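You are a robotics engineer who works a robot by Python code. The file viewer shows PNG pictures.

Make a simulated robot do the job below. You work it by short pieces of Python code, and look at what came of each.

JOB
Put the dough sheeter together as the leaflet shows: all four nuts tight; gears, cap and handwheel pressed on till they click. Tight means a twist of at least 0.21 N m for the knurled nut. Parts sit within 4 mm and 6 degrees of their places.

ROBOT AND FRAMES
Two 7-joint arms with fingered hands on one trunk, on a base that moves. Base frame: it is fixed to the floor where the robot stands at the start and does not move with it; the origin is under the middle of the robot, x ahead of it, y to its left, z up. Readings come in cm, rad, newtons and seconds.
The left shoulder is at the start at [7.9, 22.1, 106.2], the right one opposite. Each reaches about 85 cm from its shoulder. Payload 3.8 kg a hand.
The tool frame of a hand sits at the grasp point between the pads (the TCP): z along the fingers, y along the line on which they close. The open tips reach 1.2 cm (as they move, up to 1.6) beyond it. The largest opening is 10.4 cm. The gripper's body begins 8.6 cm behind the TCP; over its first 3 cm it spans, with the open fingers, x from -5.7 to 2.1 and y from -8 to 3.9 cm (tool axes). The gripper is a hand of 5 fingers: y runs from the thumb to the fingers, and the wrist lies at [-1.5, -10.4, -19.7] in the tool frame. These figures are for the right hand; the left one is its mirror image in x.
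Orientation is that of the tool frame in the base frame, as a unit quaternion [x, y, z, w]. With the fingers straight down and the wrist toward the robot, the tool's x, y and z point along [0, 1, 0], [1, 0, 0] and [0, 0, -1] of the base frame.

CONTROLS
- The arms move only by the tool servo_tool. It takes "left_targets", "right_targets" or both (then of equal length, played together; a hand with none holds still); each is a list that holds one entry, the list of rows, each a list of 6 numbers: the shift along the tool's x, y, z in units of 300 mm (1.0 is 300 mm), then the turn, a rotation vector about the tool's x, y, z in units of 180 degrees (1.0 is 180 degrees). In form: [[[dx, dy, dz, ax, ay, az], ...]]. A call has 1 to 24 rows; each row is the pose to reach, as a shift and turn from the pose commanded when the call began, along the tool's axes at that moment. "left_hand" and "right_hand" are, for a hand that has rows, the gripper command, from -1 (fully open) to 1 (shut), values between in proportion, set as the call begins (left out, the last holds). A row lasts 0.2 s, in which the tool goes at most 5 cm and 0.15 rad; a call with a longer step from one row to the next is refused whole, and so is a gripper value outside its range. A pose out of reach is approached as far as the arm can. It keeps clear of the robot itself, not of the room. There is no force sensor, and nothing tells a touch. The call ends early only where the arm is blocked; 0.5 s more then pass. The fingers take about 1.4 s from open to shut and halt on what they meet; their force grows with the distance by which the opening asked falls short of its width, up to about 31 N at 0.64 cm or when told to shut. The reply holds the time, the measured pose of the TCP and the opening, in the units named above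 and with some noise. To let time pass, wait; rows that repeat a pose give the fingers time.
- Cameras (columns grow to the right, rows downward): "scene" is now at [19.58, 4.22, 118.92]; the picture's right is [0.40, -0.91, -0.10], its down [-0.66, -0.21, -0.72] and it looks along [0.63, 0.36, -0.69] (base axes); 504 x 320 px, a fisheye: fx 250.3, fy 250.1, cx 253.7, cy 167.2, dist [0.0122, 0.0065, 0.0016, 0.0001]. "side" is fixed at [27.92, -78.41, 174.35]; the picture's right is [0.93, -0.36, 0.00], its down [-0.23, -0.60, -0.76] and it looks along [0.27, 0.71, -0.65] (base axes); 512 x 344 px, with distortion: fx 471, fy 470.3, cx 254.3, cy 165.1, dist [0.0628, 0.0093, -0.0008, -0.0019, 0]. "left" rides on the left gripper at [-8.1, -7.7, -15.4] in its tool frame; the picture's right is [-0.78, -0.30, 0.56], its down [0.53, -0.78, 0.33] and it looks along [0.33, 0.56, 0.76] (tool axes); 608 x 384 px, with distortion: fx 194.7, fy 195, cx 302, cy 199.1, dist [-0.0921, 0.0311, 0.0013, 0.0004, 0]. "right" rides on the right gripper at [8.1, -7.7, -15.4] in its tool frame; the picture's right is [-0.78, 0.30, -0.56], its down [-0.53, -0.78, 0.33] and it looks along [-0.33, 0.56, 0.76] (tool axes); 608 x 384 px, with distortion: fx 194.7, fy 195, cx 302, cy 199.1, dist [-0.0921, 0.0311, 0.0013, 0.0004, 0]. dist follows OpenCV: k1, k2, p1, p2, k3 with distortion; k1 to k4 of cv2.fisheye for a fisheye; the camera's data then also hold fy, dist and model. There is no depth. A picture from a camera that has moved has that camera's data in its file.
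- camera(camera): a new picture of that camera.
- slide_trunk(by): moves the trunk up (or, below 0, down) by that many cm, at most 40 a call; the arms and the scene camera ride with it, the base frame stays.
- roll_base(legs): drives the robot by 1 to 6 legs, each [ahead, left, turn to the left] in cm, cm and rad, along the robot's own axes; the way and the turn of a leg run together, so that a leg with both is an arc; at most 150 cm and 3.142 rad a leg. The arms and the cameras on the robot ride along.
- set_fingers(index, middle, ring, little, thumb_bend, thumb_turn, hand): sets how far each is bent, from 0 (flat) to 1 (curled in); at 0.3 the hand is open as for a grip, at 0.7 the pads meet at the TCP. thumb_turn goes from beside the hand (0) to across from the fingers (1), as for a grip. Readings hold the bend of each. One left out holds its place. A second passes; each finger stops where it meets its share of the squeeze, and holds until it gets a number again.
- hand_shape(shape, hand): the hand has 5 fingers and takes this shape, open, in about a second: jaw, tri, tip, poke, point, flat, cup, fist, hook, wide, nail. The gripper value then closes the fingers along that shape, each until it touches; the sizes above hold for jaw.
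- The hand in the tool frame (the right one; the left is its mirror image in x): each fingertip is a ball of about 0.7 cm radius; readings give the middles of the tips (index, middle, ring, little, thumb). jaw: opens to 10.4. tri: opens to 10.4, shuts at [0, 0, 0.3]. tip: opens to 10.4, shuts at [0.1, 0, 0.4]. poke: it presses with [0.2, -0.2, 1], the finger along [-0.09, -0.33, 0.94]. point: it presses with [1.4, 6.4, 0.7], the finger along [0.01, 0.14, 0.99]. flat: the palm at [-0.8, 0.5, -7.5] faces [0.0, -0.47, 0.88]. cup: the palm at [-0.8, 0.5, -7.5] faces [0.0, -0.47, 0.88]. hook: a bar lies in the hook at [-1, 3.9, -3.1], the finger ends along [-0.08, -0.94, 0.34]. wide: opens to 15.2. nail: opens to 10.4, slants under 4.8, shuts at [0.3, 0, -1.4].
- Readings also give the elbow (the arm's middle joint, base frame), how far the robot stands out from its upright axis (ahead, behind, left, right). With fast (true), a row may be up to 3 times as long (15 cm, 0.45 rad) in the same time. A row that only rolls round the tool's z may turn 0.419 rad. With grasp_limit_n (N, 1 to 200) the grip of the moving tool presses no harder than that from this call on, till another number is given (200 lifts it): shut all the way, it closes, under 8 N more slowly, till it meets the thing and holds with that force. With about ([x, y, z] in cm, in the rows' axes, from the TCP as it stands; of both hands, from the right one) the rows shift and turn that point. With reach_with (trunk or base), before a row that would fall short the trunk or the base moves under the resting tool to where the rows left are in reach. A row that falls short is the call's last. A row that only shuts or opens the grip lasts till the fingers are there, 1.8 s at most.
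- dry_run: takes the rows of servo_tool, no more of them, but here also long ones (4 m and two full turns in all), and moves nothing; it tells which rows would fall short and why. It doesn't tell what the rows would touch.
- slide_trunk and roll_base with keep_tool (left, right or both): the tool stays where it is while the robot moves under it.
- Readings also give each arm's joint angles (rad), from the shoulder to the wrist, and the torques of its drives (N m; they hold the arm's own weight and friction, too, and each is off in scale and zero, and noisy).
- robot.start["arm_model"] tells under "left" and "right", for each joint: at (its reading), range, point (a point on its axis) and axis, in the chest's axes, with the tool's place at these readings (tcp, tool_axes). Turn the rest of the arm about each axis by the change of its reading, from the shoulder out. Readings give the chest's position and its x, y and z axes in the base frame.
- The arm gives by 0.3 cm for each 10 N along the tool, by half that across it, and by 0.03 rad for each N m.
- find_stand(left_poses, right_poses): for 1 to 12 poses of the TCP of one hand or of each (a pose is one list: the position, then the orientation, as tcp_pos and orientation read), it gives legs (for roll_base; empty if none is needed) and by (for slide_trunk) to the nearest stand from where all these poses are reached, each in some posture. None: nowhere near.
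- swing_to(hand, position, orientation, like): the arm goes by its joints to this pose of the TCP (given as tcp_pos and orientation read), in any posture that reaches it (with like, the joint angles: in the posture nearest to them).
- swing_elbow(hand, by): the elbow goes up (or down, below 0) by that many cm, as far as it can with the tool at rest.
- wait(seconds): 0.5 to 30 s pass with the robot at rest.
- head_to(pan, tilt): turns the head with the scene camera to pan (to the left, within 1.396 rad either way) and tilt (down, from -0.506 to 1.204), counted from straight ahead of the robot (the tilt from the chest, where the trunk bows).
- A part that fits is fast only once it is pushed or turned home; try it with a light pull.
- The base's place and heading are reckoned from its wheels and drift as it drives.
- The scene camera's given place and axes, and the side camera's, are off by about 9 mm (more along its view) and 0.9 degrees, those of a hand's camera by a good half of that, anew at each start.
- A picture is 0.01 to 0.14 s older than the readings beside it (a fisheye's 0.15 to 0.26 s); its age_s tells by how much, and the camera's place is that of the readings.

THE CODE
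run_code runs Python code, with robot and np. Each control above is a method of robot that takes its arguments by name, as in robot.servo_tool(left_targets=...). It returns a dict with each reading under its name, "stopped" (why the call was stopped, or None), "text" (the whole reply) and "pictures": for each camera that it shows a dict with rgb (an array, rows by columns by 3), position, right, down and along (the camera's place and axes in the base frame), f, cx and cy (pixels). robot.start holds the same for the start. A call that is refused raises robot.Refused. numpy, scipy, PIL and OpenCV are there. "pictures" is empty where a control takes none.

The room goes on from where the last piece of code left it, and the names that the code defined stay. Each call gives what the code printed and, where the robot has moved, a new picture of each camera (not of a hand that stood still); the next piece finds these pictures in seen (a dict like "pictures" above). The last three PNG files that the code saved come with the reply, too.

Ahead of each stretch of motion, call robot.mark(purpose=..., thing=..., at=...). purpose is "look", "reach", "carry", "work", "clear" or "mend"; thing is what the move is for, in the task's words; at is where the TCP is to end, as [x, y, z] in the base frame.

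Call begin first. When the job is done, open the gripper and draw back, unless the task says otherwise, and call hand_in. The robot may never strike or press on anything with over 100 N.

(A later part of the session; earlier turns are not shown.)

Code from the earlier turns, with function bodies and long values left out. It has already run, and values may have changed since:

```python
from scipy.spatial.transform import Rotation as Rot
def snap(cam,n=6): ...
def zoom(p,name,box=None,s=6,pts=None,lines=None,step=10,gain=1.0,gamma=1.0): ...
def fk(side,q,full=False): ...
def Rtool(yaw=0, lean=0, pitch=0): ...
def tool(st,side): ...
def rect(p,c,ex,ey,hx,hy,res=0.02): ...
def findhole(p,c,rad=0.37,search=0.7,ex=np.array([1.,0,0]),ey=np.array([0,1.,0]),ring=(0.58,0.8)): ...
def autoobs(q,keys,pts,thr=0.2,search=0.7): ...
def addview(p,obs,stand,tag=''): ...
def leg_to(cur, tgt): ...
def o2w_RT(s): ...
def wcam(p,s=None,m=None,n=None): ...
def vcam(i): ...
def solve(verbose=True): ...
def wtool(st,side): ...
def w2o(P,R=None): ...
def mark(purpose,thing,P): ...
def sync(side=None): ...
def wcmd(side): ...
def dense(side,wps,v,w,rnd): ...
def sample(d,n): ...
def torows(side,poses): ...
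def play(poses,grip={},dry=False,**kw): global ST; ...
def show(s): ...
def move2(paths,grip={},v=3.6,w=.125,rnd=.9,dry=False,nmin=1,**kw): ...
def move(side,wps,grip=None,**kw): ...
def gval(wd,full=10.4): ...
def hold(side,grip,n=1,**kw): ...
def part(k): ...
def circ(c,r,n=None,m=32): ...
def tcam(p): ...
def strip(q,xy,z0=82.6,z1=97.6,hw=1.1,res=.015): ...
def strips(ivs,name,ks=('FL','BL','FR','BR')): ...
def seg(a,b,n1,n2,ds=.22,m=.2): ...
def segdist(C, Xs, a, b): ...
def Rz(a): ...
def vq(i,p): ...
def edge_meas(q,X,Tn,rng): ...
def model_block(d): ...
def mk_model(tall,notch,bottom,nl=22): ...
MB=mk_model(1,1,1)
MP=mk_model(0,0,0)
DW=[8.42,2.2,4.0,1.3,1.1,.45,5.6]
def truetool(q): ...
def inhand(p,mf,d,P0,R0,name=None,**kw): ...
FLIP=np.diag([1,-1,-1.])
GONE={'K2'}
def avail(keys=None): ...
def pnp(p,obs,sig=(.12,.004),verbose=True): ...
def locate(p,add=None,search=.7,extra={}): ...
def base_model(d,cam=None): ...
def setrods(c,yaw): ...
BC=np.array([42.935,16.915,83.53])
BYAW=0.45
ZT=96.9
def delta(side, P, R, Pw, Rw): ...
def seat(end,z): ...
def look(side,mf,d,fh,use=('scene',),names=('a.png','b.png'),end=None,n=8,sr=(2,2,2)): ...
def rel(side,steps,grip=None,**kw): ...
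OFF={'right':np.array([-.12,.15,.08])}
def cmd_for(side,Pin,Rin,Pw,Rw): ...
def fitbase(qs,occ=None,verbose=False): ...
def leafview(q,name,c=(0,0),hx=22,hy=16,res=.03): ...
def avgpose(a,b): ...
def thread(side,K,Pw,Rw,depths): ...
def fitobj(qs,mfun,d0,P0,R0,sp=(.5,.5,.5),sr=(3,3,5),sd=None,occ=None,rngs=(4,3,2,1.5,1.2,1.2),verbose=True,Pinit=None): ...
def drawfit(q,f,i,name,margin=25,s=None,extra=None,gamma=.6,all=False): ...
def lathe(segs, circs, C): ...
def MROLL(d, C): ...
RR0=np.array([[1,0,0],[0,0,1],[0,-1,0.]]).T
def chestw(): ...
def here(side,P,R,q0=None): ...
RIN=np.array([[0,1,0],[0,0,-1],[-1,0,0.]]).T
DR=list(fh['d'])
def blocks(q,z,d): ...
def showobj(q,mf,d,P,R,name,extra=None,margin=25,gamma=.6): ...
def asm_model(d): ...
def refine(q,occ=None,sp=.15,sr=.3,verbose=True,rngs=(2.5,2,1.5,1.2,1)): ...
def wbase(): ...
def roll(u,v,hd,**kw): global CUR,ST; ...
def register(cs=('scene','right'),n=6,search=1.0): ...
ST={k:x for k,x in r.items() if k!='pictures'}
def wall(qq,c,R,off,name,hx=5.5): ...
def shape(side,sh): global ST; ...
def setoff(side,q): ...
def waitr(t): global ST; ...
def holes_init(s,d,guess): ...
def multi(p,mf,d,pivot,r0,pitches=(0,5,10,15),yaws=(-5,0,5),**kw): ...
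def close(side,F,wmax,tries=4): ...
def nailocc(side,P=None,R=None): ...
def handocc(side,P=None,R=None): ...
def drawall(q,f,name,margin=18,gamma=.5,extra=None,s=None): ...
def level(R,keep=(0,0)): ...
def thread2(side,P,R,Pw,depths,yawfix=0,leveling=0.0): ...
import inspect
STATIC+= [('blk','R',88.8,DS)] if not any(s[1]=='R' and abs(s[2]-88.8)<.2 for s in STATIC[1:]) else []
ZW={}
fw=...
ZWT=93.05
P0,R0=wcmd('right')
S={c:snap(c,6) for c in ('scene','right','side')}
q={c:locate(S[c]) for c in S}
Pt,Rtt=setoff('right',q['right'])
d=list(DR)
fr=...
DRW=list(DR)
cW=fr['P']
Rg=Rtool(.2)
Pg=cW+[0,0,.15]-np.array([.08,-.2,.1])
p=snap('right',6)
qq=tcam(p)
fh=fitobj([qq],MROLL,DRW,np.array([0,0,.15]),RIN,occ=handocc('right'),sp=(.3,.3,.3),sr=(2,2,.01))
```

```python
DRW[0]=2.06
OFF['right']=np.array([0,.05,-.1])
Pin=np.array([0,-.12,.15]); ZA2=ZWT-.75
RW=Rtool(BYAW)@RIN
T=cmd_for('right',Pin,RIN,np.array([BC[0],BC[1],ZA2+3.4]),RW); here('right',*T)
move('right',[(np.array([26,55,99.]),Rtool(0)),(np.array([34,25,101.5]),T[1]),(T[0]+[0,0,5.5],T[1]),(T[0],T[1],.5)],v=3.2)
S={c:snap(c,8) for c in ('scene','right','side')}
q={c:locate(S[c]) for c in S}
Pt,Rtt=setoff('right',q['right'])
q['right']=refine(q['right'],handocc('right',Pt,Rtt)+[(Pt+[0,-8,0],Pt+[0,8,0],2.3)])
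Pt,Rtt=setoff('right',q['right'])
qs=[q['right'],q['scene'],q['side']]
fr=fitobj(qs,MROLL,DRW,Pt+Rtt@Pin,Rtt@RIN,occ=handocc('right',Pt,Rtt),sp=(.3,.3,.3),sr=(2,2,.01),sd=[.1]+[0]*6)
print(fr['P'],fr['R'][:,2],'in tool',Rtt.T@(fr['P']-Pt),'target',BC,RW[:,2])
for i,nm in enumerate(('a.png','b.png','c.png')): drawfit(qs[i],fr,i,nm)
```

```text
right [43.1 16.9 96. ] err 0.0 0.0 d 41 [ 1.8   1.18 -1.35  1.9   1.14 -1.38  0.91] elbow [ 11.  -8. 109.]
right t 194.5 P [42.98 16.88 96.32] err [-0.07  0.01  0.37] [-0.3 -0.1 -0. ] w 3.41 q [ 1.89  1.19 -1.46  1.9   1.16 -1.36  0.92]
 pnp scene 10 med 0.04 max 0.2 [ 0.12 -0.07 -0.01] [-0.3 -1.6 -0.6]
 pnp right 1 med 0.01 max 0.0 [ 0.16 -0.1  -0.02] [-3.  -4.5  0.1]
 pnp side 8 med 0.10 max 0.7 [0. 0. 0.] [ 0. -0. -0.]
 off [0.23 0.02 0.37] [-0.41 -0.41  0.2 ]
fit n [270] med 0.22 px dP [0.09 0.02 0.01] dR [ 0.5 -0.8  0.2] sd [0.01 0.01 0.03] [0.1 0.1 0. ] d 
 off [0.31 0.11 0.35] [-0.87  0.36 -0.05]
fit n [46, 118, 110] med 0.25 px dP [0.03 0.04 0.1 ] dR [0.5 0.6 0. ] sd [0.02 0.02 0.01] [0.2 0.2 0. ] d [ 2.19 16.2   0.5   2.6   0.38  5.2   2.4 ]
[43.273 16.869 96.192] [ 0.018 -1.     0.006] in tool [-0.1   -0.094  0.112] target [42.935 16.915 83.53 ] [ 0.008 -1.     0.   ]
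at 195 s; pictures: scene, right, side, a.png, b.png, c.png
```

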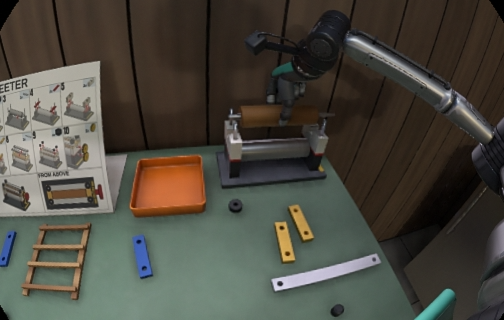

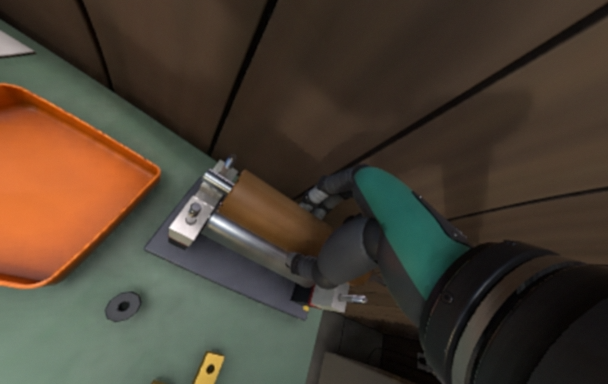

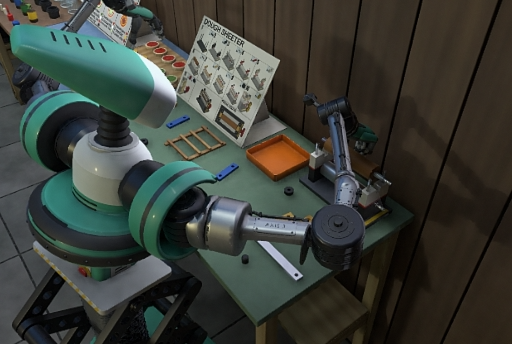

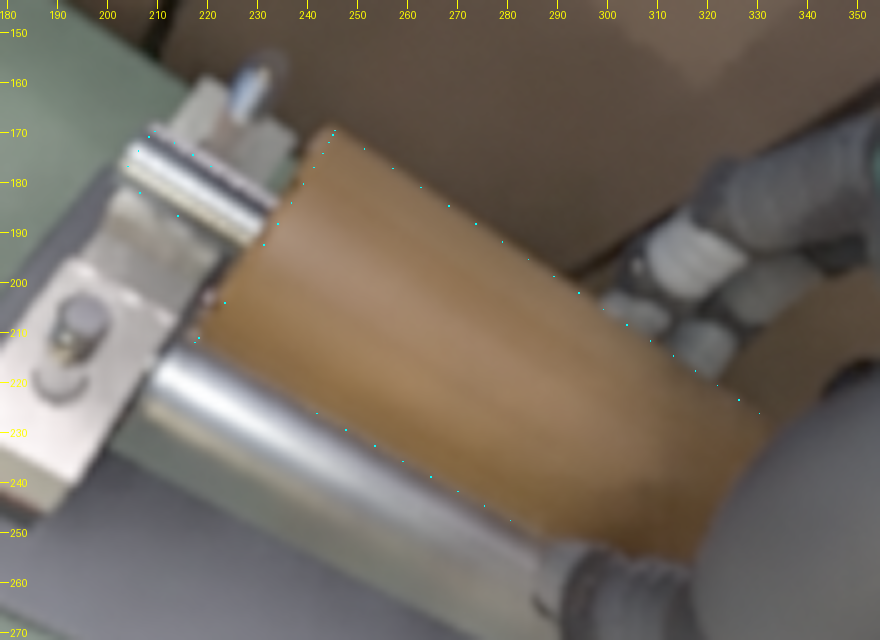

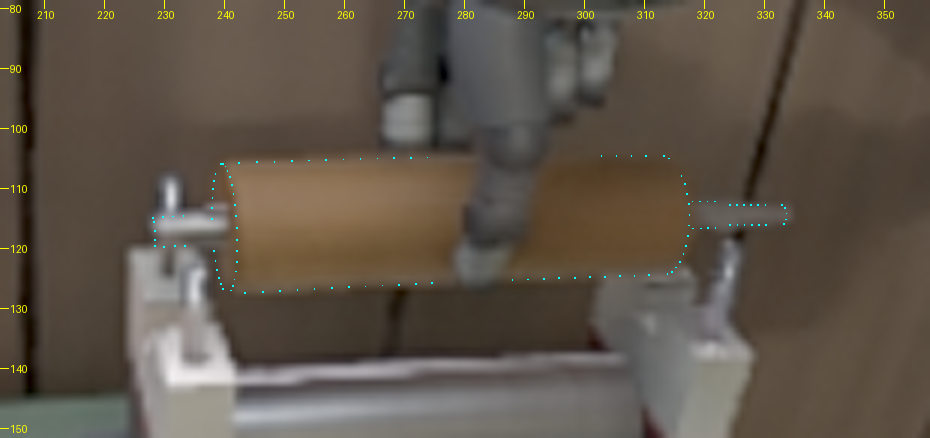

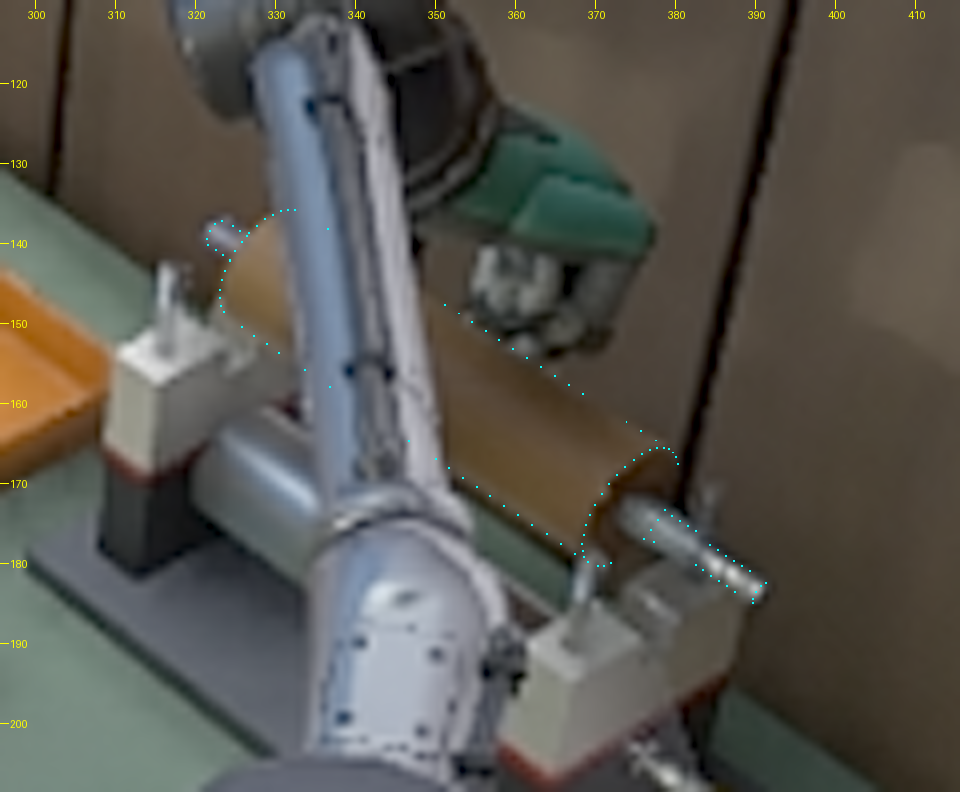

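```python
occR=handocc('right',Pt,Rtt)+[(fr['P']+[0,-8,0],fr['P']+[0,8,0],2.3),(np.array([BC[0],9,87.56]),np.array([BC[0],25,87.56]),2.25)]
def armocc(side):
    pc,Rc=chestw(); p,r,ax,pt=fk(side,np.array(ST[side+'_joint angles']),True); W_=pc+pt@Rc.T
    return [(W_[1],W_[3],6.5),(W_[3],W_[3]+[0,0,.1],7.5),(W_[3],W_[5],3.8),(W_[5],W_[5]+[0,0,.1],5)]
q2={}
for c in S:
    q2[c]=refine(locate(S[c]),occR+(armocc('right') if c!='right' else []),sp=.2,sr=.15 if c!='right' else .3)
qs=[q2['right'],q2['scene'],q2['side']]
fr=fitobj(qs,MROLL,DRW,fr['P'],fr['R'],occ=handocc('right',Pt,Rtt),sp=(.3,.3,.3),sr=(2,2,.01),sd=[.1,.1,0,0,0,.1,.1],rngs=(3,2,1.5,1.2,1))
print(fr['P'],fr['R'][:,2])
def drawasm(q,name,extra=None,box=None,gamma=.6,s=None):
    E=asm_model(0); X=BC+E[:,:3]@Rz(BYAW).T
    if extra is not None: X=np.vstack([X,extra])
    drawall(q,dict(X=X),name,gamma=gamma,margin=5,s=s)
for i,nm in enumerate(('a.png','b.png','c.png')): drawasm(qs[i],nm,fr['Xs'][i])
```

```text
pnp scene 10 med 0.04 max 0.2 [ 0.12 -0.07 -0.01] [-0.3 -1.6 -0.6]
fit n [444] med 0.26 px dP [ 0.04 -0.04 -0.07] dR [0.1 0.  0.1] sd [0.04 0.02 0.03] [0.1 0.1 0.1] d 
 pnp right 1 med 0.01 max 0.0 [ 0.16 -0.1  -0.02] [-3.  -4.5  0.1]
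fit n [276] med 0.23 px dP [ 0.09  0.02 -0.  ] dR [ 0.4 -0.8  0.3] sd [0.01 0.01 0.02] [0.1 0.1 0. ] d 
 pnp side 8 med 0.10 max 0.7 [0. 0. 0.] [ 0. -0. -0.]
fit n [312] med 0.22 px dP [ 0.14  0.13 -0.22] dR [-0.1 -0.  -0.1] sd [0.09 0.07 0.1 ] [0.1 0.1 0.1] d 
fit n [45, 116, 105] med 0.24 px dP [0.01 0.03 0.01] dR [0.  0.2 0. ] sd [0.02 0.02 0.02] [0.2 0.2 0. ] d [ 2.19 16.27  0.5   2.6   0.38  5.29  2.46]
[43.283 16.86  96.221] [ 0.021 -1.     0.006]
at 195 s; pictures: a.png, b.png, c.png
```

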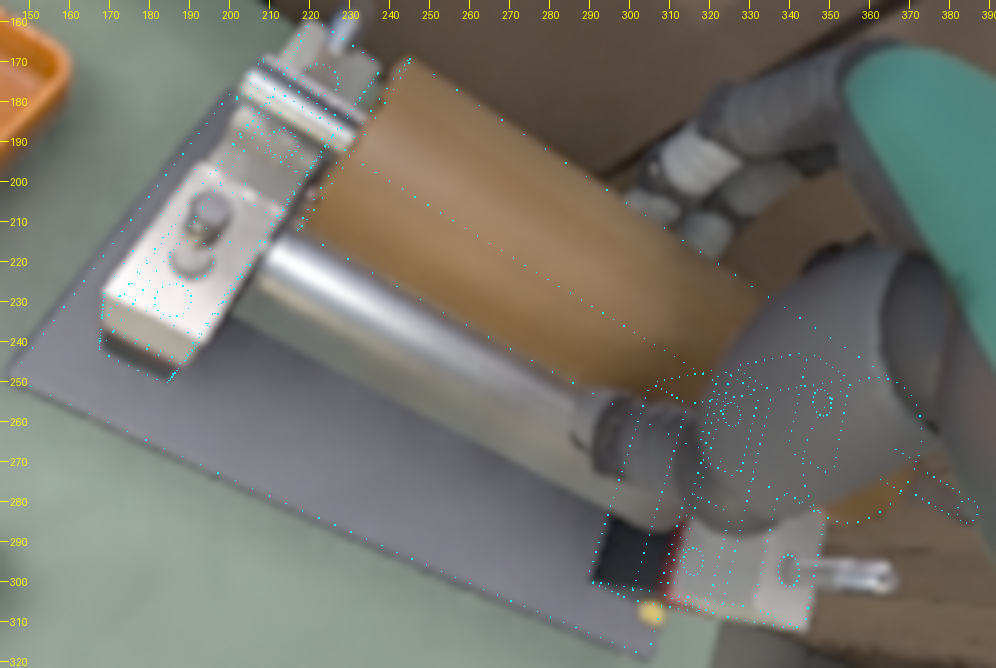

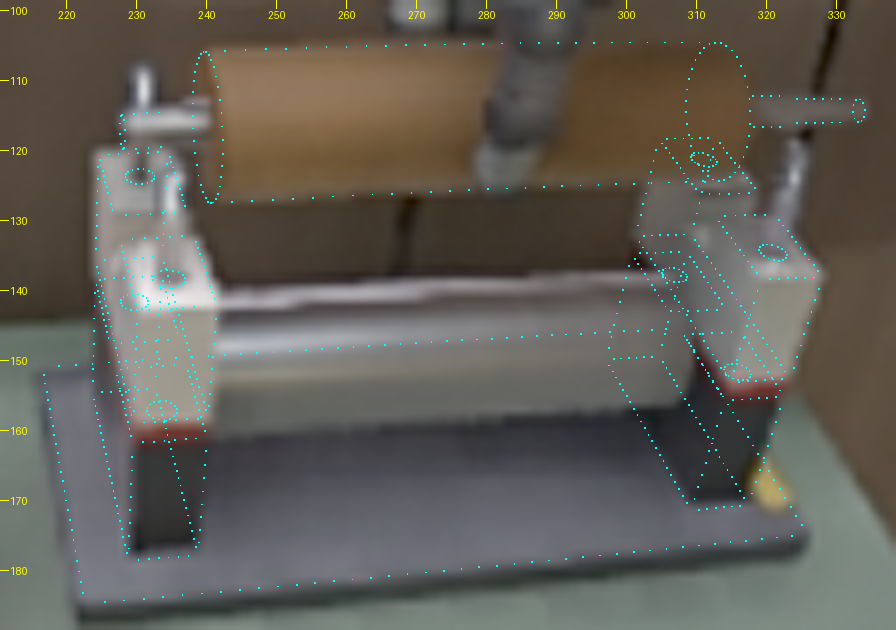

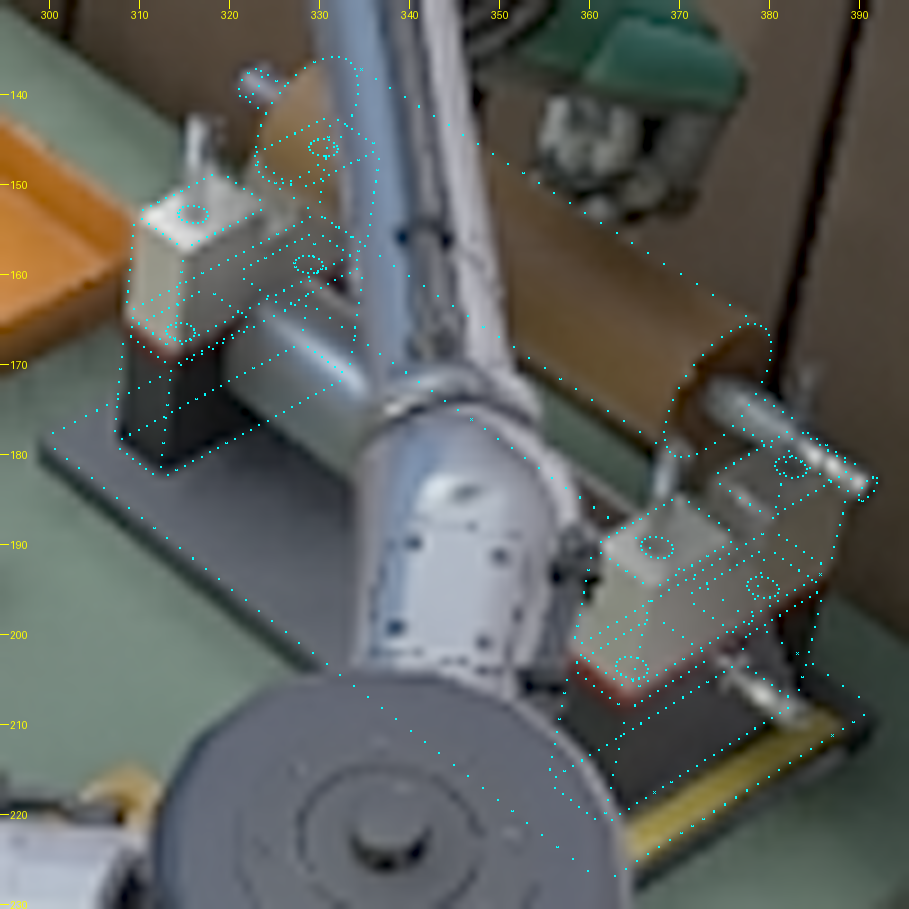

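```python
ax=fr['R'][:,2]; tgt=RW[:,2]; D=Rot.from_rotvec(np.cross(ax,tgt)*.9).as_matrix()
T=delta('right',fr['P'],np.eye(3),np.array([BC[0]+.02,BC[1]+.02,fr['P'][2]]),D)
play({'right':[(T[0]+[0,0,-d],T[1]) for d in (.3,.9,1.6,2.3,2.8,3.2,3.5,3.72)]})
print(ST['right_joint torques'])
S={c:snap(c,8) for c in ('scene','right','side')}
Pt,Rtt=wtool(ST,'right')
occR=handocc('right',Pt,Rtt)+[(np.array([BC[0],9,92.5]),np.array([BC[0],25,92.5]),2.3),(np.array([BC[0],9,87.56]),np.array([BC[0],25,87.56]),2.25)]
q2={c:refine(locate(S[c]),occR+(armocc('right') if c!='right' else []),sp=.2,sr=.15 if c!='right' else .3) for c in S}
qs=[q2['right'],q2['scene'],q2['side']]
fr2=fitobj(qs,MROLL,fr['d'],np.array([BC[0],BC[1],92.5]),RW,occ=handocc('right',Pt,Rtt),sp=(.3,.3,.3),sr=(2,2,.01),rngs=(3,2,1.5,1.2,1))
print(fr2['P'],fr2['R'][:,2])
for i,nm in enumerate(('a.png','b.png','c.png')): drawfit(qs[i],fr2,i,nm)
```

```text
right t 196.5 P [42.71 16.93 92.45] err [-0.02 -0.01  0.22] [-0.1 -0.2  0.2] w 3.41 q [ 1.89  1.22 -1.55  1.94  1.11 -1.28  0.99]
[14.4, -0.91, 10.6, -0.69, -0.41, 0.41, -0.02]
 pnp scene 10 med 0.05 max 0.2 [ 0.14 -0.09  0.  ] [ 0.1 -1.1 -0.3]
fit n [413] med 0.21 px dP [ 0.01 -0.03 -0.06] dR [ 0.2 -0.   0.1] sd [0.04 0.02 0.03] [0.1 0.1 0.1] d 
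 pnp right 1 med 0.01 max 0.0 [ 0.01 -0.04 -0.  ] [-1.2 -0.3  0.1]
fit n [260] med 0.27 px dP [0.05 0.03 0.  ] dR [ 0.6 -0.8  0.1] sd [0.01 0.01 0.02] [0.1 0.1 0. ] d 
 pnp side 9 med 0.07 max 0.2 [0. 0. 0.] [ 0. -0. -0.]
fit n [276] med 0.19 px dP [ 0.06  0.16 -0.2 ] dR [-0.1 -0.1 -0.1] sd [0.1  0.07 0.11] [0.1 0.1 0.1] d 
fit n [49, 109, 99] med 0.31 px dP [-0.11  0.13  0.05] dR [ 0.4  0.3 -0. ] sd [0.02 0.03 0.01] [0.2 0.2 0. ] d 
[42.83  16.867 92.626] [ 0.013 -1.    -0.006]
at 197 s; pictures: scene, right, side, a.png, b.png, c.png
```

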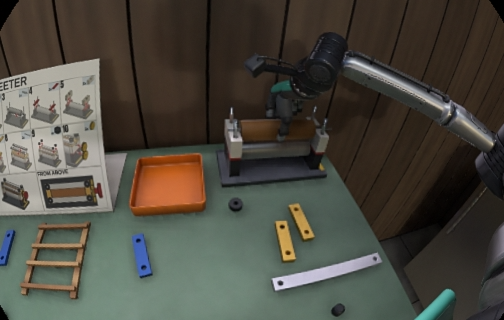

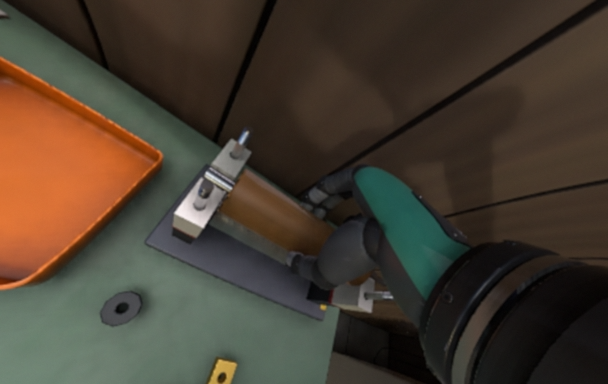

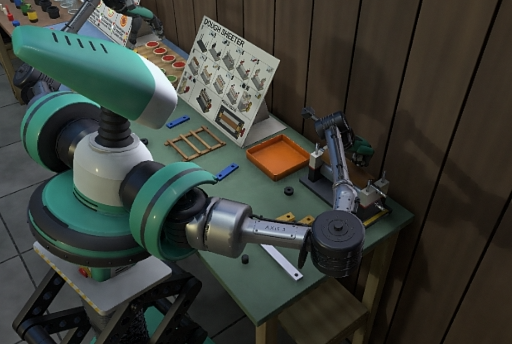

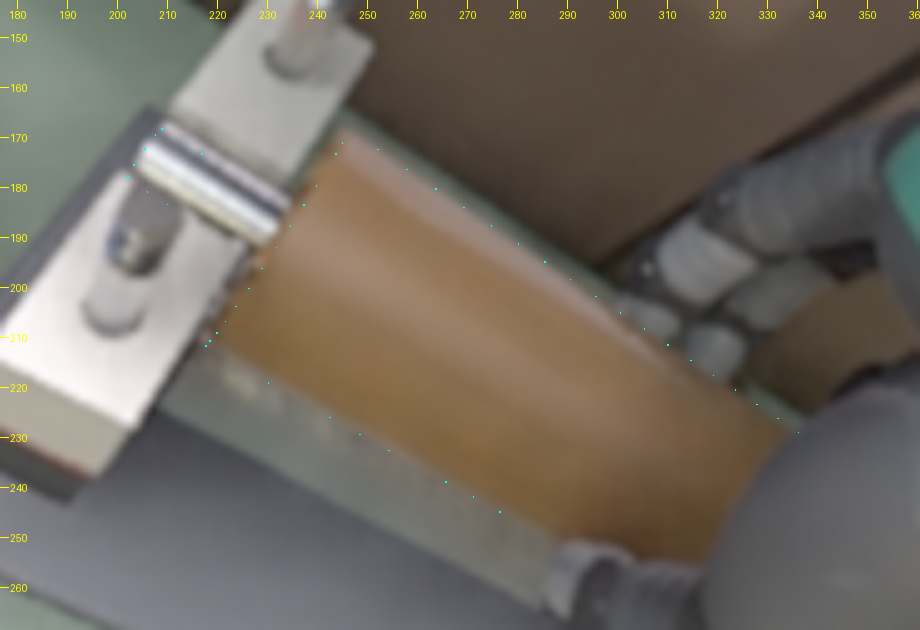

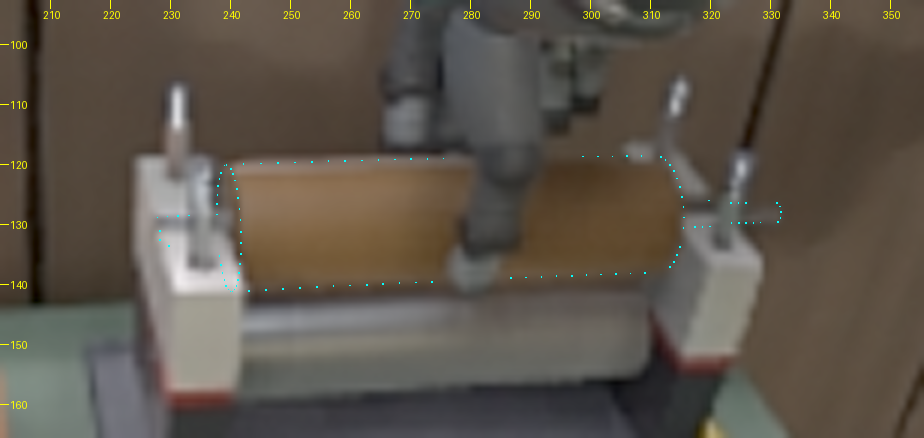

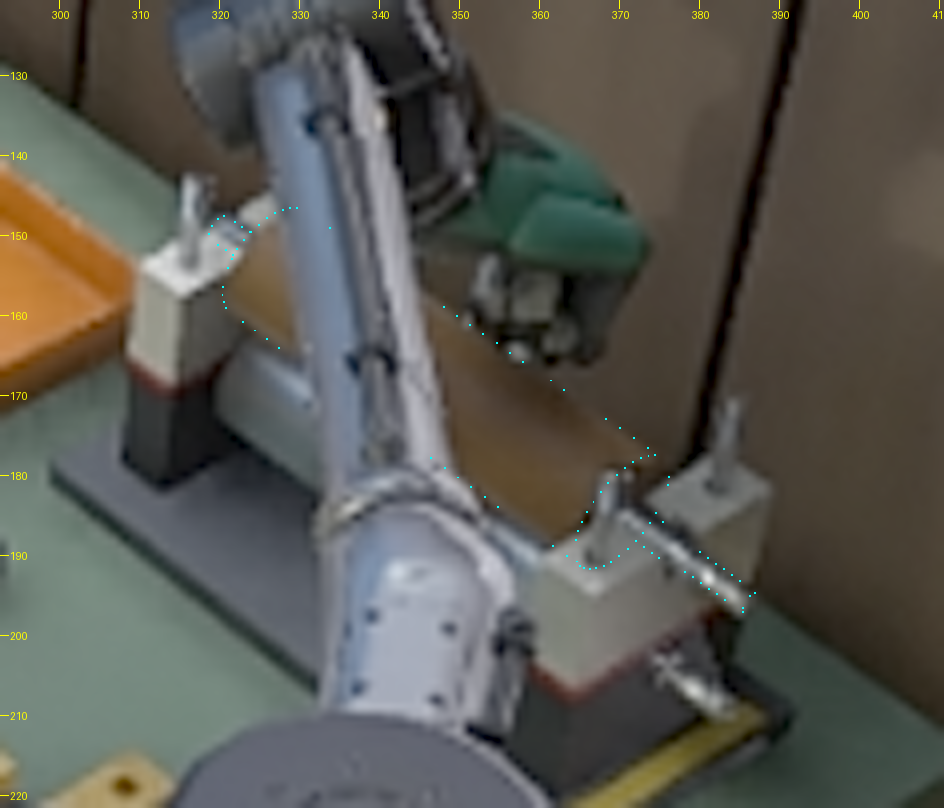

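```python
rel('right',[[0,0,-.12]])
P0,R0=wcmd('right'); mark('clear','wooden roller',P0+[0,0,5])
hold('right',gval(5.8))
rel('right',[[0,0,1.5],[0,0,4],[-.5,0,5.5]])
c,a=part('Y1'); print(c,a,part('Y2'))
Rg=Rtool(a+90); Pg=np.r_[c[:2],83.2]
mark('reach','yellow strap',Pg)
P0,R0=wcmd('right')
move('right',[(P0+[-9,0,1],Rtool(20)),(Pg+[2,0,10],Rtool(a+80)),(Pg+[0,0,5],Rg,.7)],grip=gval(3.2))
S={c_:snap(c_,8) for c_ in ('scene','right','side')}
q={c_:locate(S[c_]) for c_ in S}
Pt,Rtt=setoff('right',q['right'])
DY=[8.37,2.12,1.0,0,0,.46,5.6]
fy=fitobj([q['right'],q['scene']],MP,DY,c,Rz(a),occ=handocc('right',Pt,Rtt),sr=(.5,.5,3),sp=(.4,.4,.1))
print(fy['P'],np.degrees(np.arctan2(fy['R'][1,0],fy['R'][0,0])))
drawall(q['right'],fy,'a.png')
occR=[(np.array([BC[0],9,92.3]),np.array([BC[0],25,92.3]),2.3),(np.array([BC[0],9,87.56]),np.array([BC[0],25,87.56]),2.25)]
qs=[refine(q[c_],occR+(armocc('right') if c_!='right' else handocc('right',Pt,Rtt)),sp=.2,sr=.15) for c_ in ('right','scene','side')]
fr2=fitobj(qs,MROLL,fr['d'],np.array([BC[0],BC[1],92.3]),RW,occ=handocc('right',Pt,Rtt)+armocc('right'),sp=(.3,.3,.3),sr=(2,2,.01),rngs=(3,2,1.5,1.2,1))
print(fr2['P'],fr2['R'][:,2])
for i,nm in ((1,'b.png'),(2,'c.png')): drawfit(qs[i],fr2,i,nm)
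```

```text
right t 197.2 P [42.74 16.83 92.31] err [ 0.01 -0.12  0.2 ] [-0.1 -0.2  0.2] w 3.41 q [ 1.88  1.22 -1.55  1.94  1.11 -1.27  0.99]
right t 199.1 P [42.67 16.87 92.3 ] err [-0.06 -0.07  0.19] [-0.1 -0.2  0.3] w 5.77 q [ 1.88  1.22 -1.55  1.95  1.11 -1.27  0.99]
right t 200.3 P [42.12 17.03 97.72] err [-0.11  0.08  0.11] [-0.1 -0.2  0.3] w 5.77 q [ 1.95  1.2  -1.47  1.93  1.19 -1.39  0.94]
[21.975 19.88  83.151] -5.4474791272731835 (array([25.594, 15.465, 83.153]), np.float64(2.6363721838773144))
right t 203.8 P [21.93 19.97 88.24] err [-0.05  0.09  0.04] [-0.2 -0.2  0.3] w 3.21 q [ 1.71  1.63 -1.48  2.32  1.97 -1.05 -0.69]
 pnp scene 10 med 0.06 max 0.4 [ 0.1  -0.1  -0.04] [ 0.2 -2.2 -0.4]
 pnp right 8 med 0.10 max 0.3 [-0.01  0.05 -0.09] [-0.5 -2.8 -2.8]
 pnp side 10 med 0.08 max 0.6 [ 0. -0.  0.] [ 0. -0. -0.]
 off [0.   0.02 0.14] [-0.18 -0.36  0.24]
fit n [56, 72] med 0.10 px dP [ 0.01 -0.    0.  ] dR [0.1 0.1 0. ] sd [0.02 0.01 0.02] [0.5 0.3 0.2] d 
[21.98  19.876 83.155] -5.400325036805699
fit n [31] med 0.19 px dP [-0.07  0.01 -0.06] dR [-0.1 -0.   0. ] sd [0.15 0.03 0.13] [0.1 0.1 0.1] d 
fit n [407] med 0.28 px dP [ 0.02 -0.03 -0.07] dR [ 0.3 -0.   0.1] sd [0.04 0.02 0.03] [0.1 0.1 0.1] d 
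fit n [280] med 0.16 px dP [-0.01  0.11 -0.12] dR [-0.1 -0.  -0.1] sd [0.09 0.07 0.09] [0.1 0.1 0.1] d 
fit n [1, 105, 83] med 0.31 px dP [0.03 0.04 0.21] dR [-1.  -0.5  0. ] sd [0.05 0.04 0.03] [0.3 0.4 0. ] d 
[42.969 16.707 92.343] [-0.001 -1.     0.018]
at 204 s; pictures: scene, right, side, a.png, b.png, c.png
```

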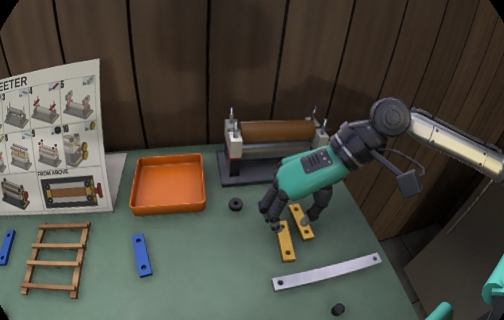

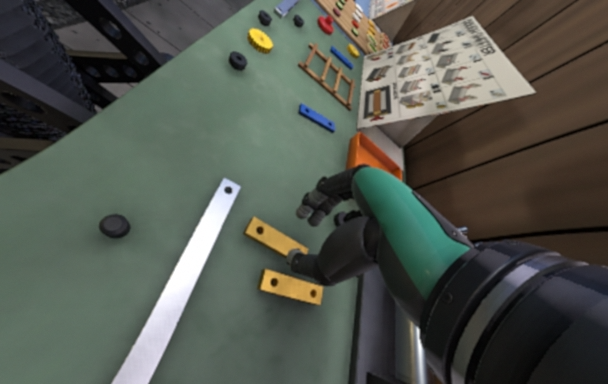

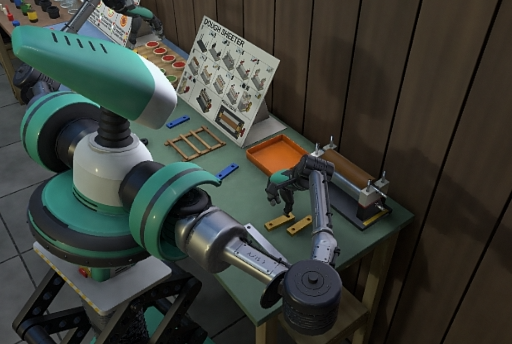

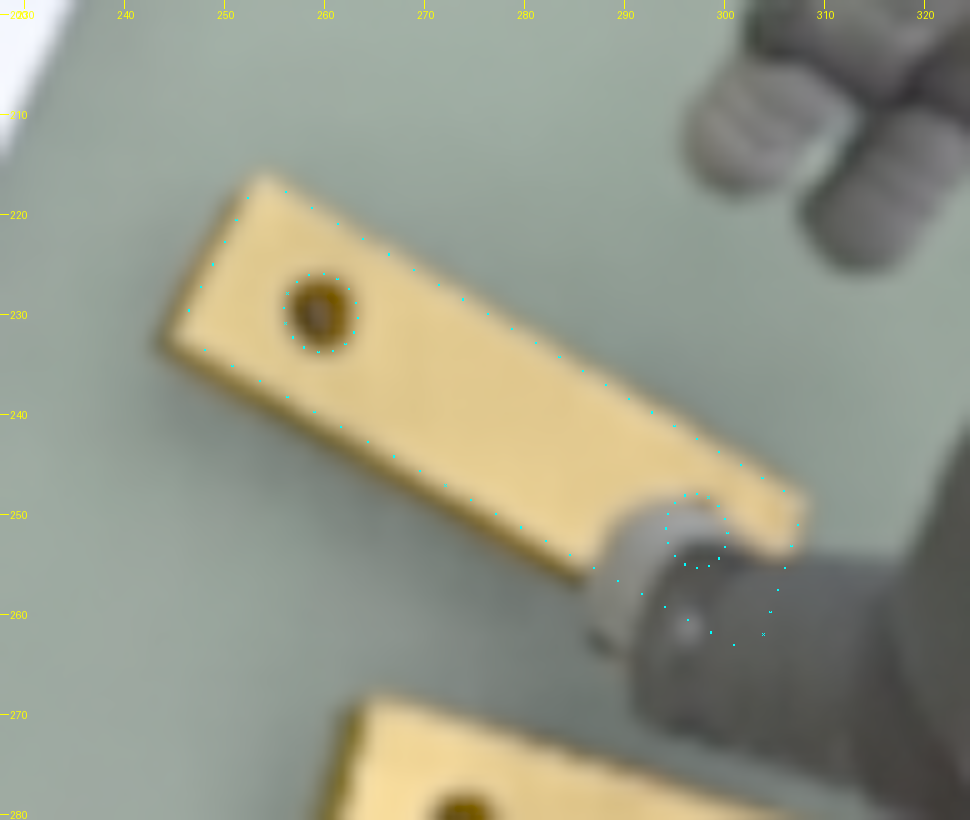

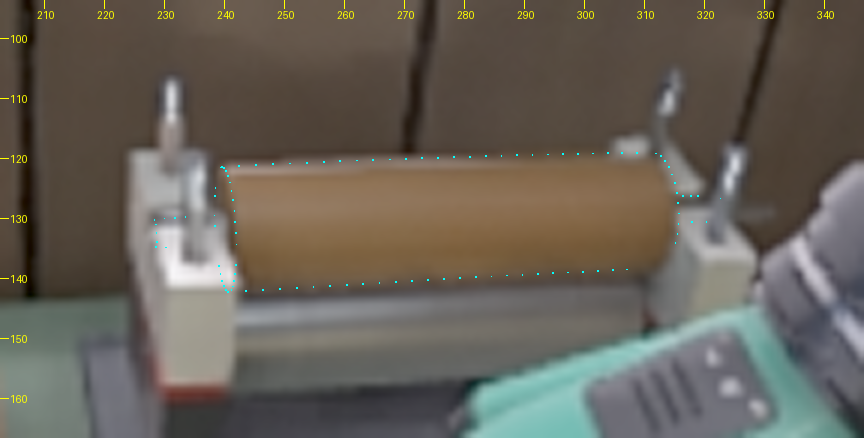

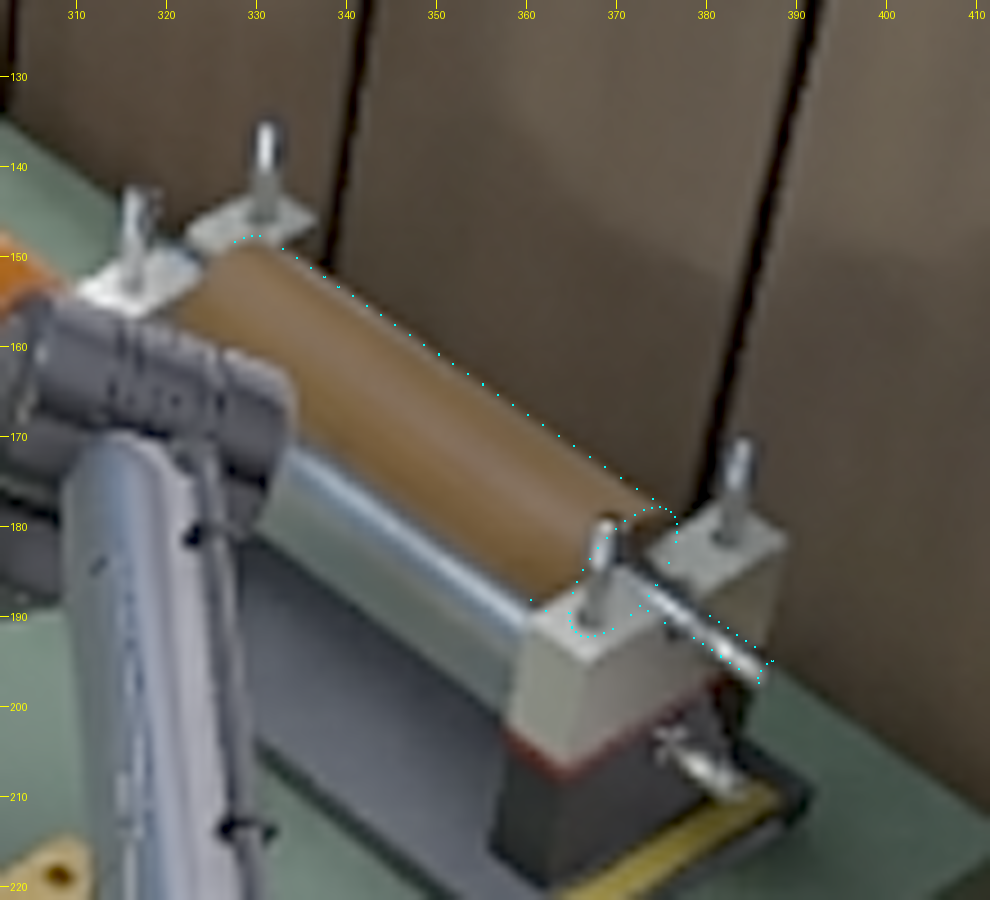

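```python
c=fy['P']; a=np.degrees(np.arctan2(fy['R'][1,0],fy['R'][0,0]))
Rg=Rtool(a+90); Pg=np.r_[c[:2],83.21]+.1*Rg[:,1]-OFF['right']
play({'right':[(Pg+[0,0,d],Rg) for d in (3.6,2,.9,.3,0)]})
print(ST['right_fingertips'],ST['right_joint torques'])
close('right',10,2.3)
mark('carry','yellow strap',seat('L',95))
rel('right',[[0,0,.4],[0,0,1.2],[0,0,2.5],[0,0,4.5]])
p=snap('right',8)
fh=multi(p,MP,DY,[0,-.1,.05],[0,0,0],pitches=(0,4),yaws=(-4,0,4))
fh=inhand(p,MP,DY,fh['P'],fh['R'],'a.png',rngs=(2,1.5,1.2,1)); print(ST['right_fingertips'])
```

```text
right t 205.1 P [21.89 20.02 83.28] err [-0.1   0.06  0.21] [-0.2 -0.2  0.1] w 3.29 q [ 1.61  1.61 -1.55  2.31  1.88 -0.92 -0.74]
[[0.86, 2.42, 0.48], [-0.82, 2.32, 0.42], [-2.49, -0.71, -5.61], [-3.56, -0.75, -6.05], [0.01, -2.44, 0.29]] [8.53, 2.07, 8.29, -0.2, 0.56, 0.46, -0.09]
right t 206.2 P [21.93 19.9  83.16] err [-0.06 -0.06  0.09] [-0.2 -0.2  0.1] w 2.04 q [ 1.61  1.61 -1.55  2.31  1.88 -0.92 -0.74]
[[0.93, 1.58, 0.38], [-0.83, 1.67, 0.37], [-2.43, -0.66, -5.73], [-3.7, -0.8, -6.27], [0.0, -1.79, 0.18]]
right t 207.7 P [21.95 19.9  87.76] err [-0.04 -0.06  0.19] [-0.2 -0.2  0.1] w 1.9 q [ 1.67  1.63 -1.45  2.33  1.96 -1.03 -0.69]
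 best 39 in tool [ 0.05 -0.14  0.16] rot [-0.4 -2.9 -0. ]
fit n [40] med 0.14 px dP [-0.04 -0.07 -0.13] dR [-0.8 -0.4  0.2] sd [0.1  0.11 0.22] [1.9 2.1 1.1] d 
 in tool [ 0.01 -0.07  0.29] rot [-1.2 -3.3  0.2]
[[0.85, 1.54, 0.4], [-0.84, 1.55, 0.37], [-2.6, -0.45, -6.52], [-3.74, -0.58, -7.06], [0.04, -1.72, 0.28]]
at 208 s; pictures: scene, right, side, a.png
```

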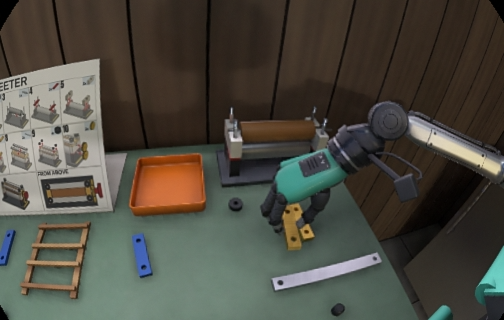

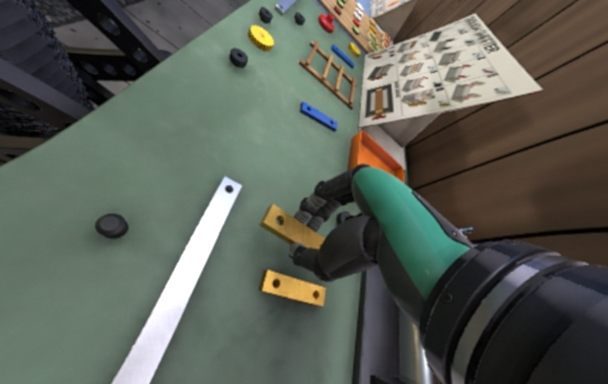

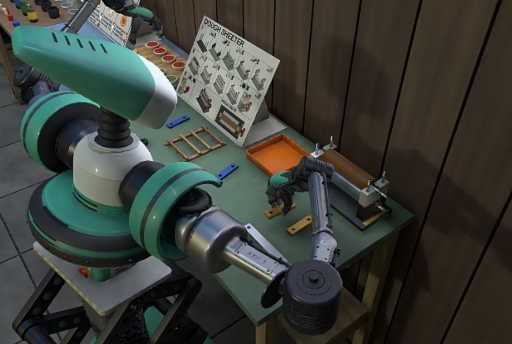

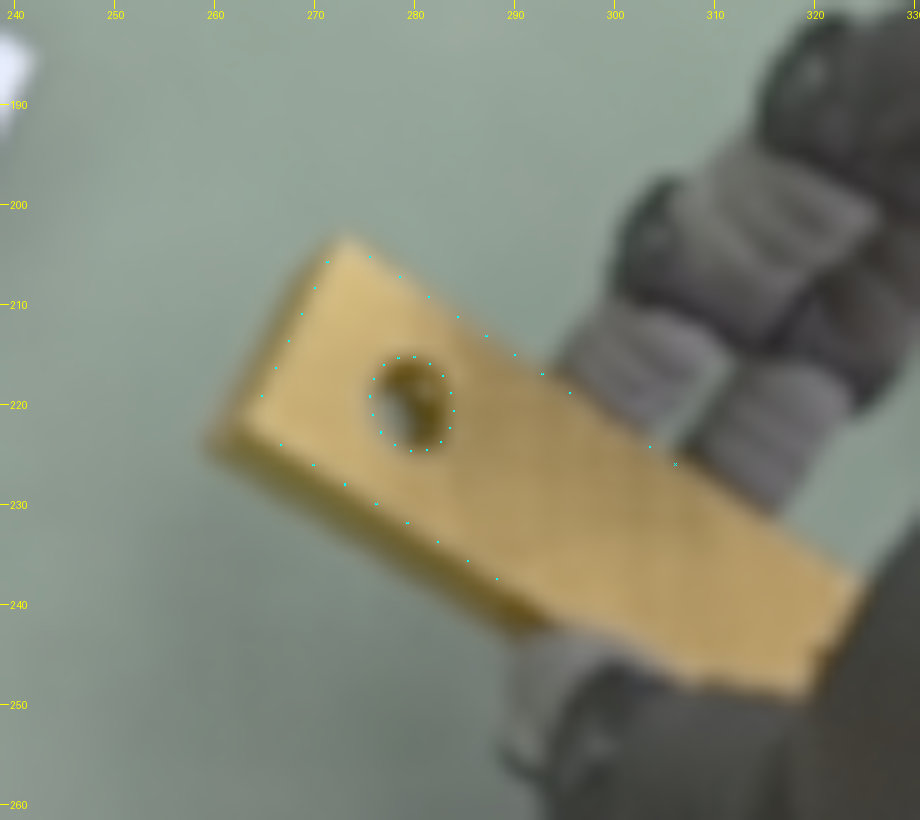

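```python
GONE.add('Y1')
def jointfit(side,mf,d,fh,use=('scene','side'),sr=(2,3,3),n=8):
    S={c:snap(c,n) for c in (side,)+tuple(use)}; q={c:locate(S[c]) for c in S}
    Pt,Rtt=setoff(side,q[side])
    f=fitobj([q[c] for c in S],mf,d,Pt+Rtt@fh['P'],Rtt@fh['R'],occ=handocc(side,Pt,Rtt),rngs=(2.5,2,1.5,1.2,1,1),sr=sr)
    g=dict(P=Rtt.T@(f['P']-Pt),R=Rtt.T@f['R'],f=f,q=q,S=S,Pt=Pt,Rt=Rtt)
    print(' joint in tool',g['P'].round(2),np.degrees(Rot.from_matrix(FLIP.T@g['R']).as_rotvec()).round(1)); return g
g=jointfit('right',MP,DY,fh)
OFF['right']=np.array([0,.1,-.25])
T=cmd_for('right',g['P'],g['R'],seat('L',ZT+1.0+.65)+[.03,-.02,0],Rz(BYAW+180)); here('right',*T)
P0,R0=wcmd('right')
move('right',[(P0+[4,1.5,9],R0),(T[0]+[-6,-1,1.2],T[1]),(T[0],T[1],.5)],v=3.2)
K=look('right',MP,DY,g,use=('scene','side'),names=('a.png','b.png','c.png'),sr=(2,3,3))
```

```text
pnp right 7 med 0.10 max 0.4 [ 0.03 -0.06 -0.13] [-2.  -1.4 -2.4]
 pnp scene 8 med 0.03 max 0.2 [ 0.04 -0.08 -0.01] [-0.1 -2.6 -0.5]
 pnp side 8 med 0.08 max 0.2 [0. 0. 0.] [ 0. -0. -0.]
 off [-0.    0.06  0.18] [-0.19 -0.35  0.19]
fit n [45, 59, 43] med 0.13 px dP [0.04 0.13 0.24] dR [ 0.2  3.4 -2. ] sd [0.02 0.01 0.03] [0.9 0.5 0.3] d 
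 joint in tool [ 0.04 -0.2   0.05] [-1.   0.1 -1.8]
right [42.9 26.5 98.9] err 0.0 0.0 d 54 [ 1.75  0.79 -1.16  1.26  1.93 -1.54 -0.89] elbow [ 18.   0. 108.]
right t 210.7 P [42.85 26.46 99.06] err [-0.07 -0.06  0.21] [-0.2  0.2 -0.2] w 1.86 q [ 1.88  0.82 -1.36  1.26  2.05 -1.47 -0.91]
 pnp right 8 med 0.06 max 0.5 [-0.04  0.1   0.01] [-4.3  1.6 -0.4]
 pnp scene 8 med 0.05 max 0.2 [ 0.11 -0.07  0.02] [-0.3 -1.4 -0.3]
 pnp side 7 med 0.09 max 0.2 [0. 0. 0.] [ 0. -0. -0.]
 true-cmd [-0.12  0.06  0.12] [-0.25  0.37 -0.06]
fit n [44] med 0.15 px dP [ 0.01  0.02 -0.02] dR [-0.9 -0.9  0.5] sd [0.07 0.1  0.2 ] [1.6 2.1 1.1] d 
 in tool [ 0.05 -0.22  0.08] rot [-1.9 -0.8 -1.3]
fit n [42, 77, 43] med 0.17 px dP [-0.    0.02  0.04] dR [-0.5  1.1 -0.6] sd [0.02 0.01 0.02] [1.  0.4 0.3] d 
  hand bottom holes off [[-0.13, -0.04], [-0.12, -0.09]] z [97.84 97.97] tilt [ 1.3 -0.7]
  joint bottom holes off [[-0.1, -0.09], [-0.1, -0.07]] z [97.93 97.95] tilt [ 0.2 -1.2]
at 211 s; pictures: scene, right, side, a.png, b.png, c.png
```

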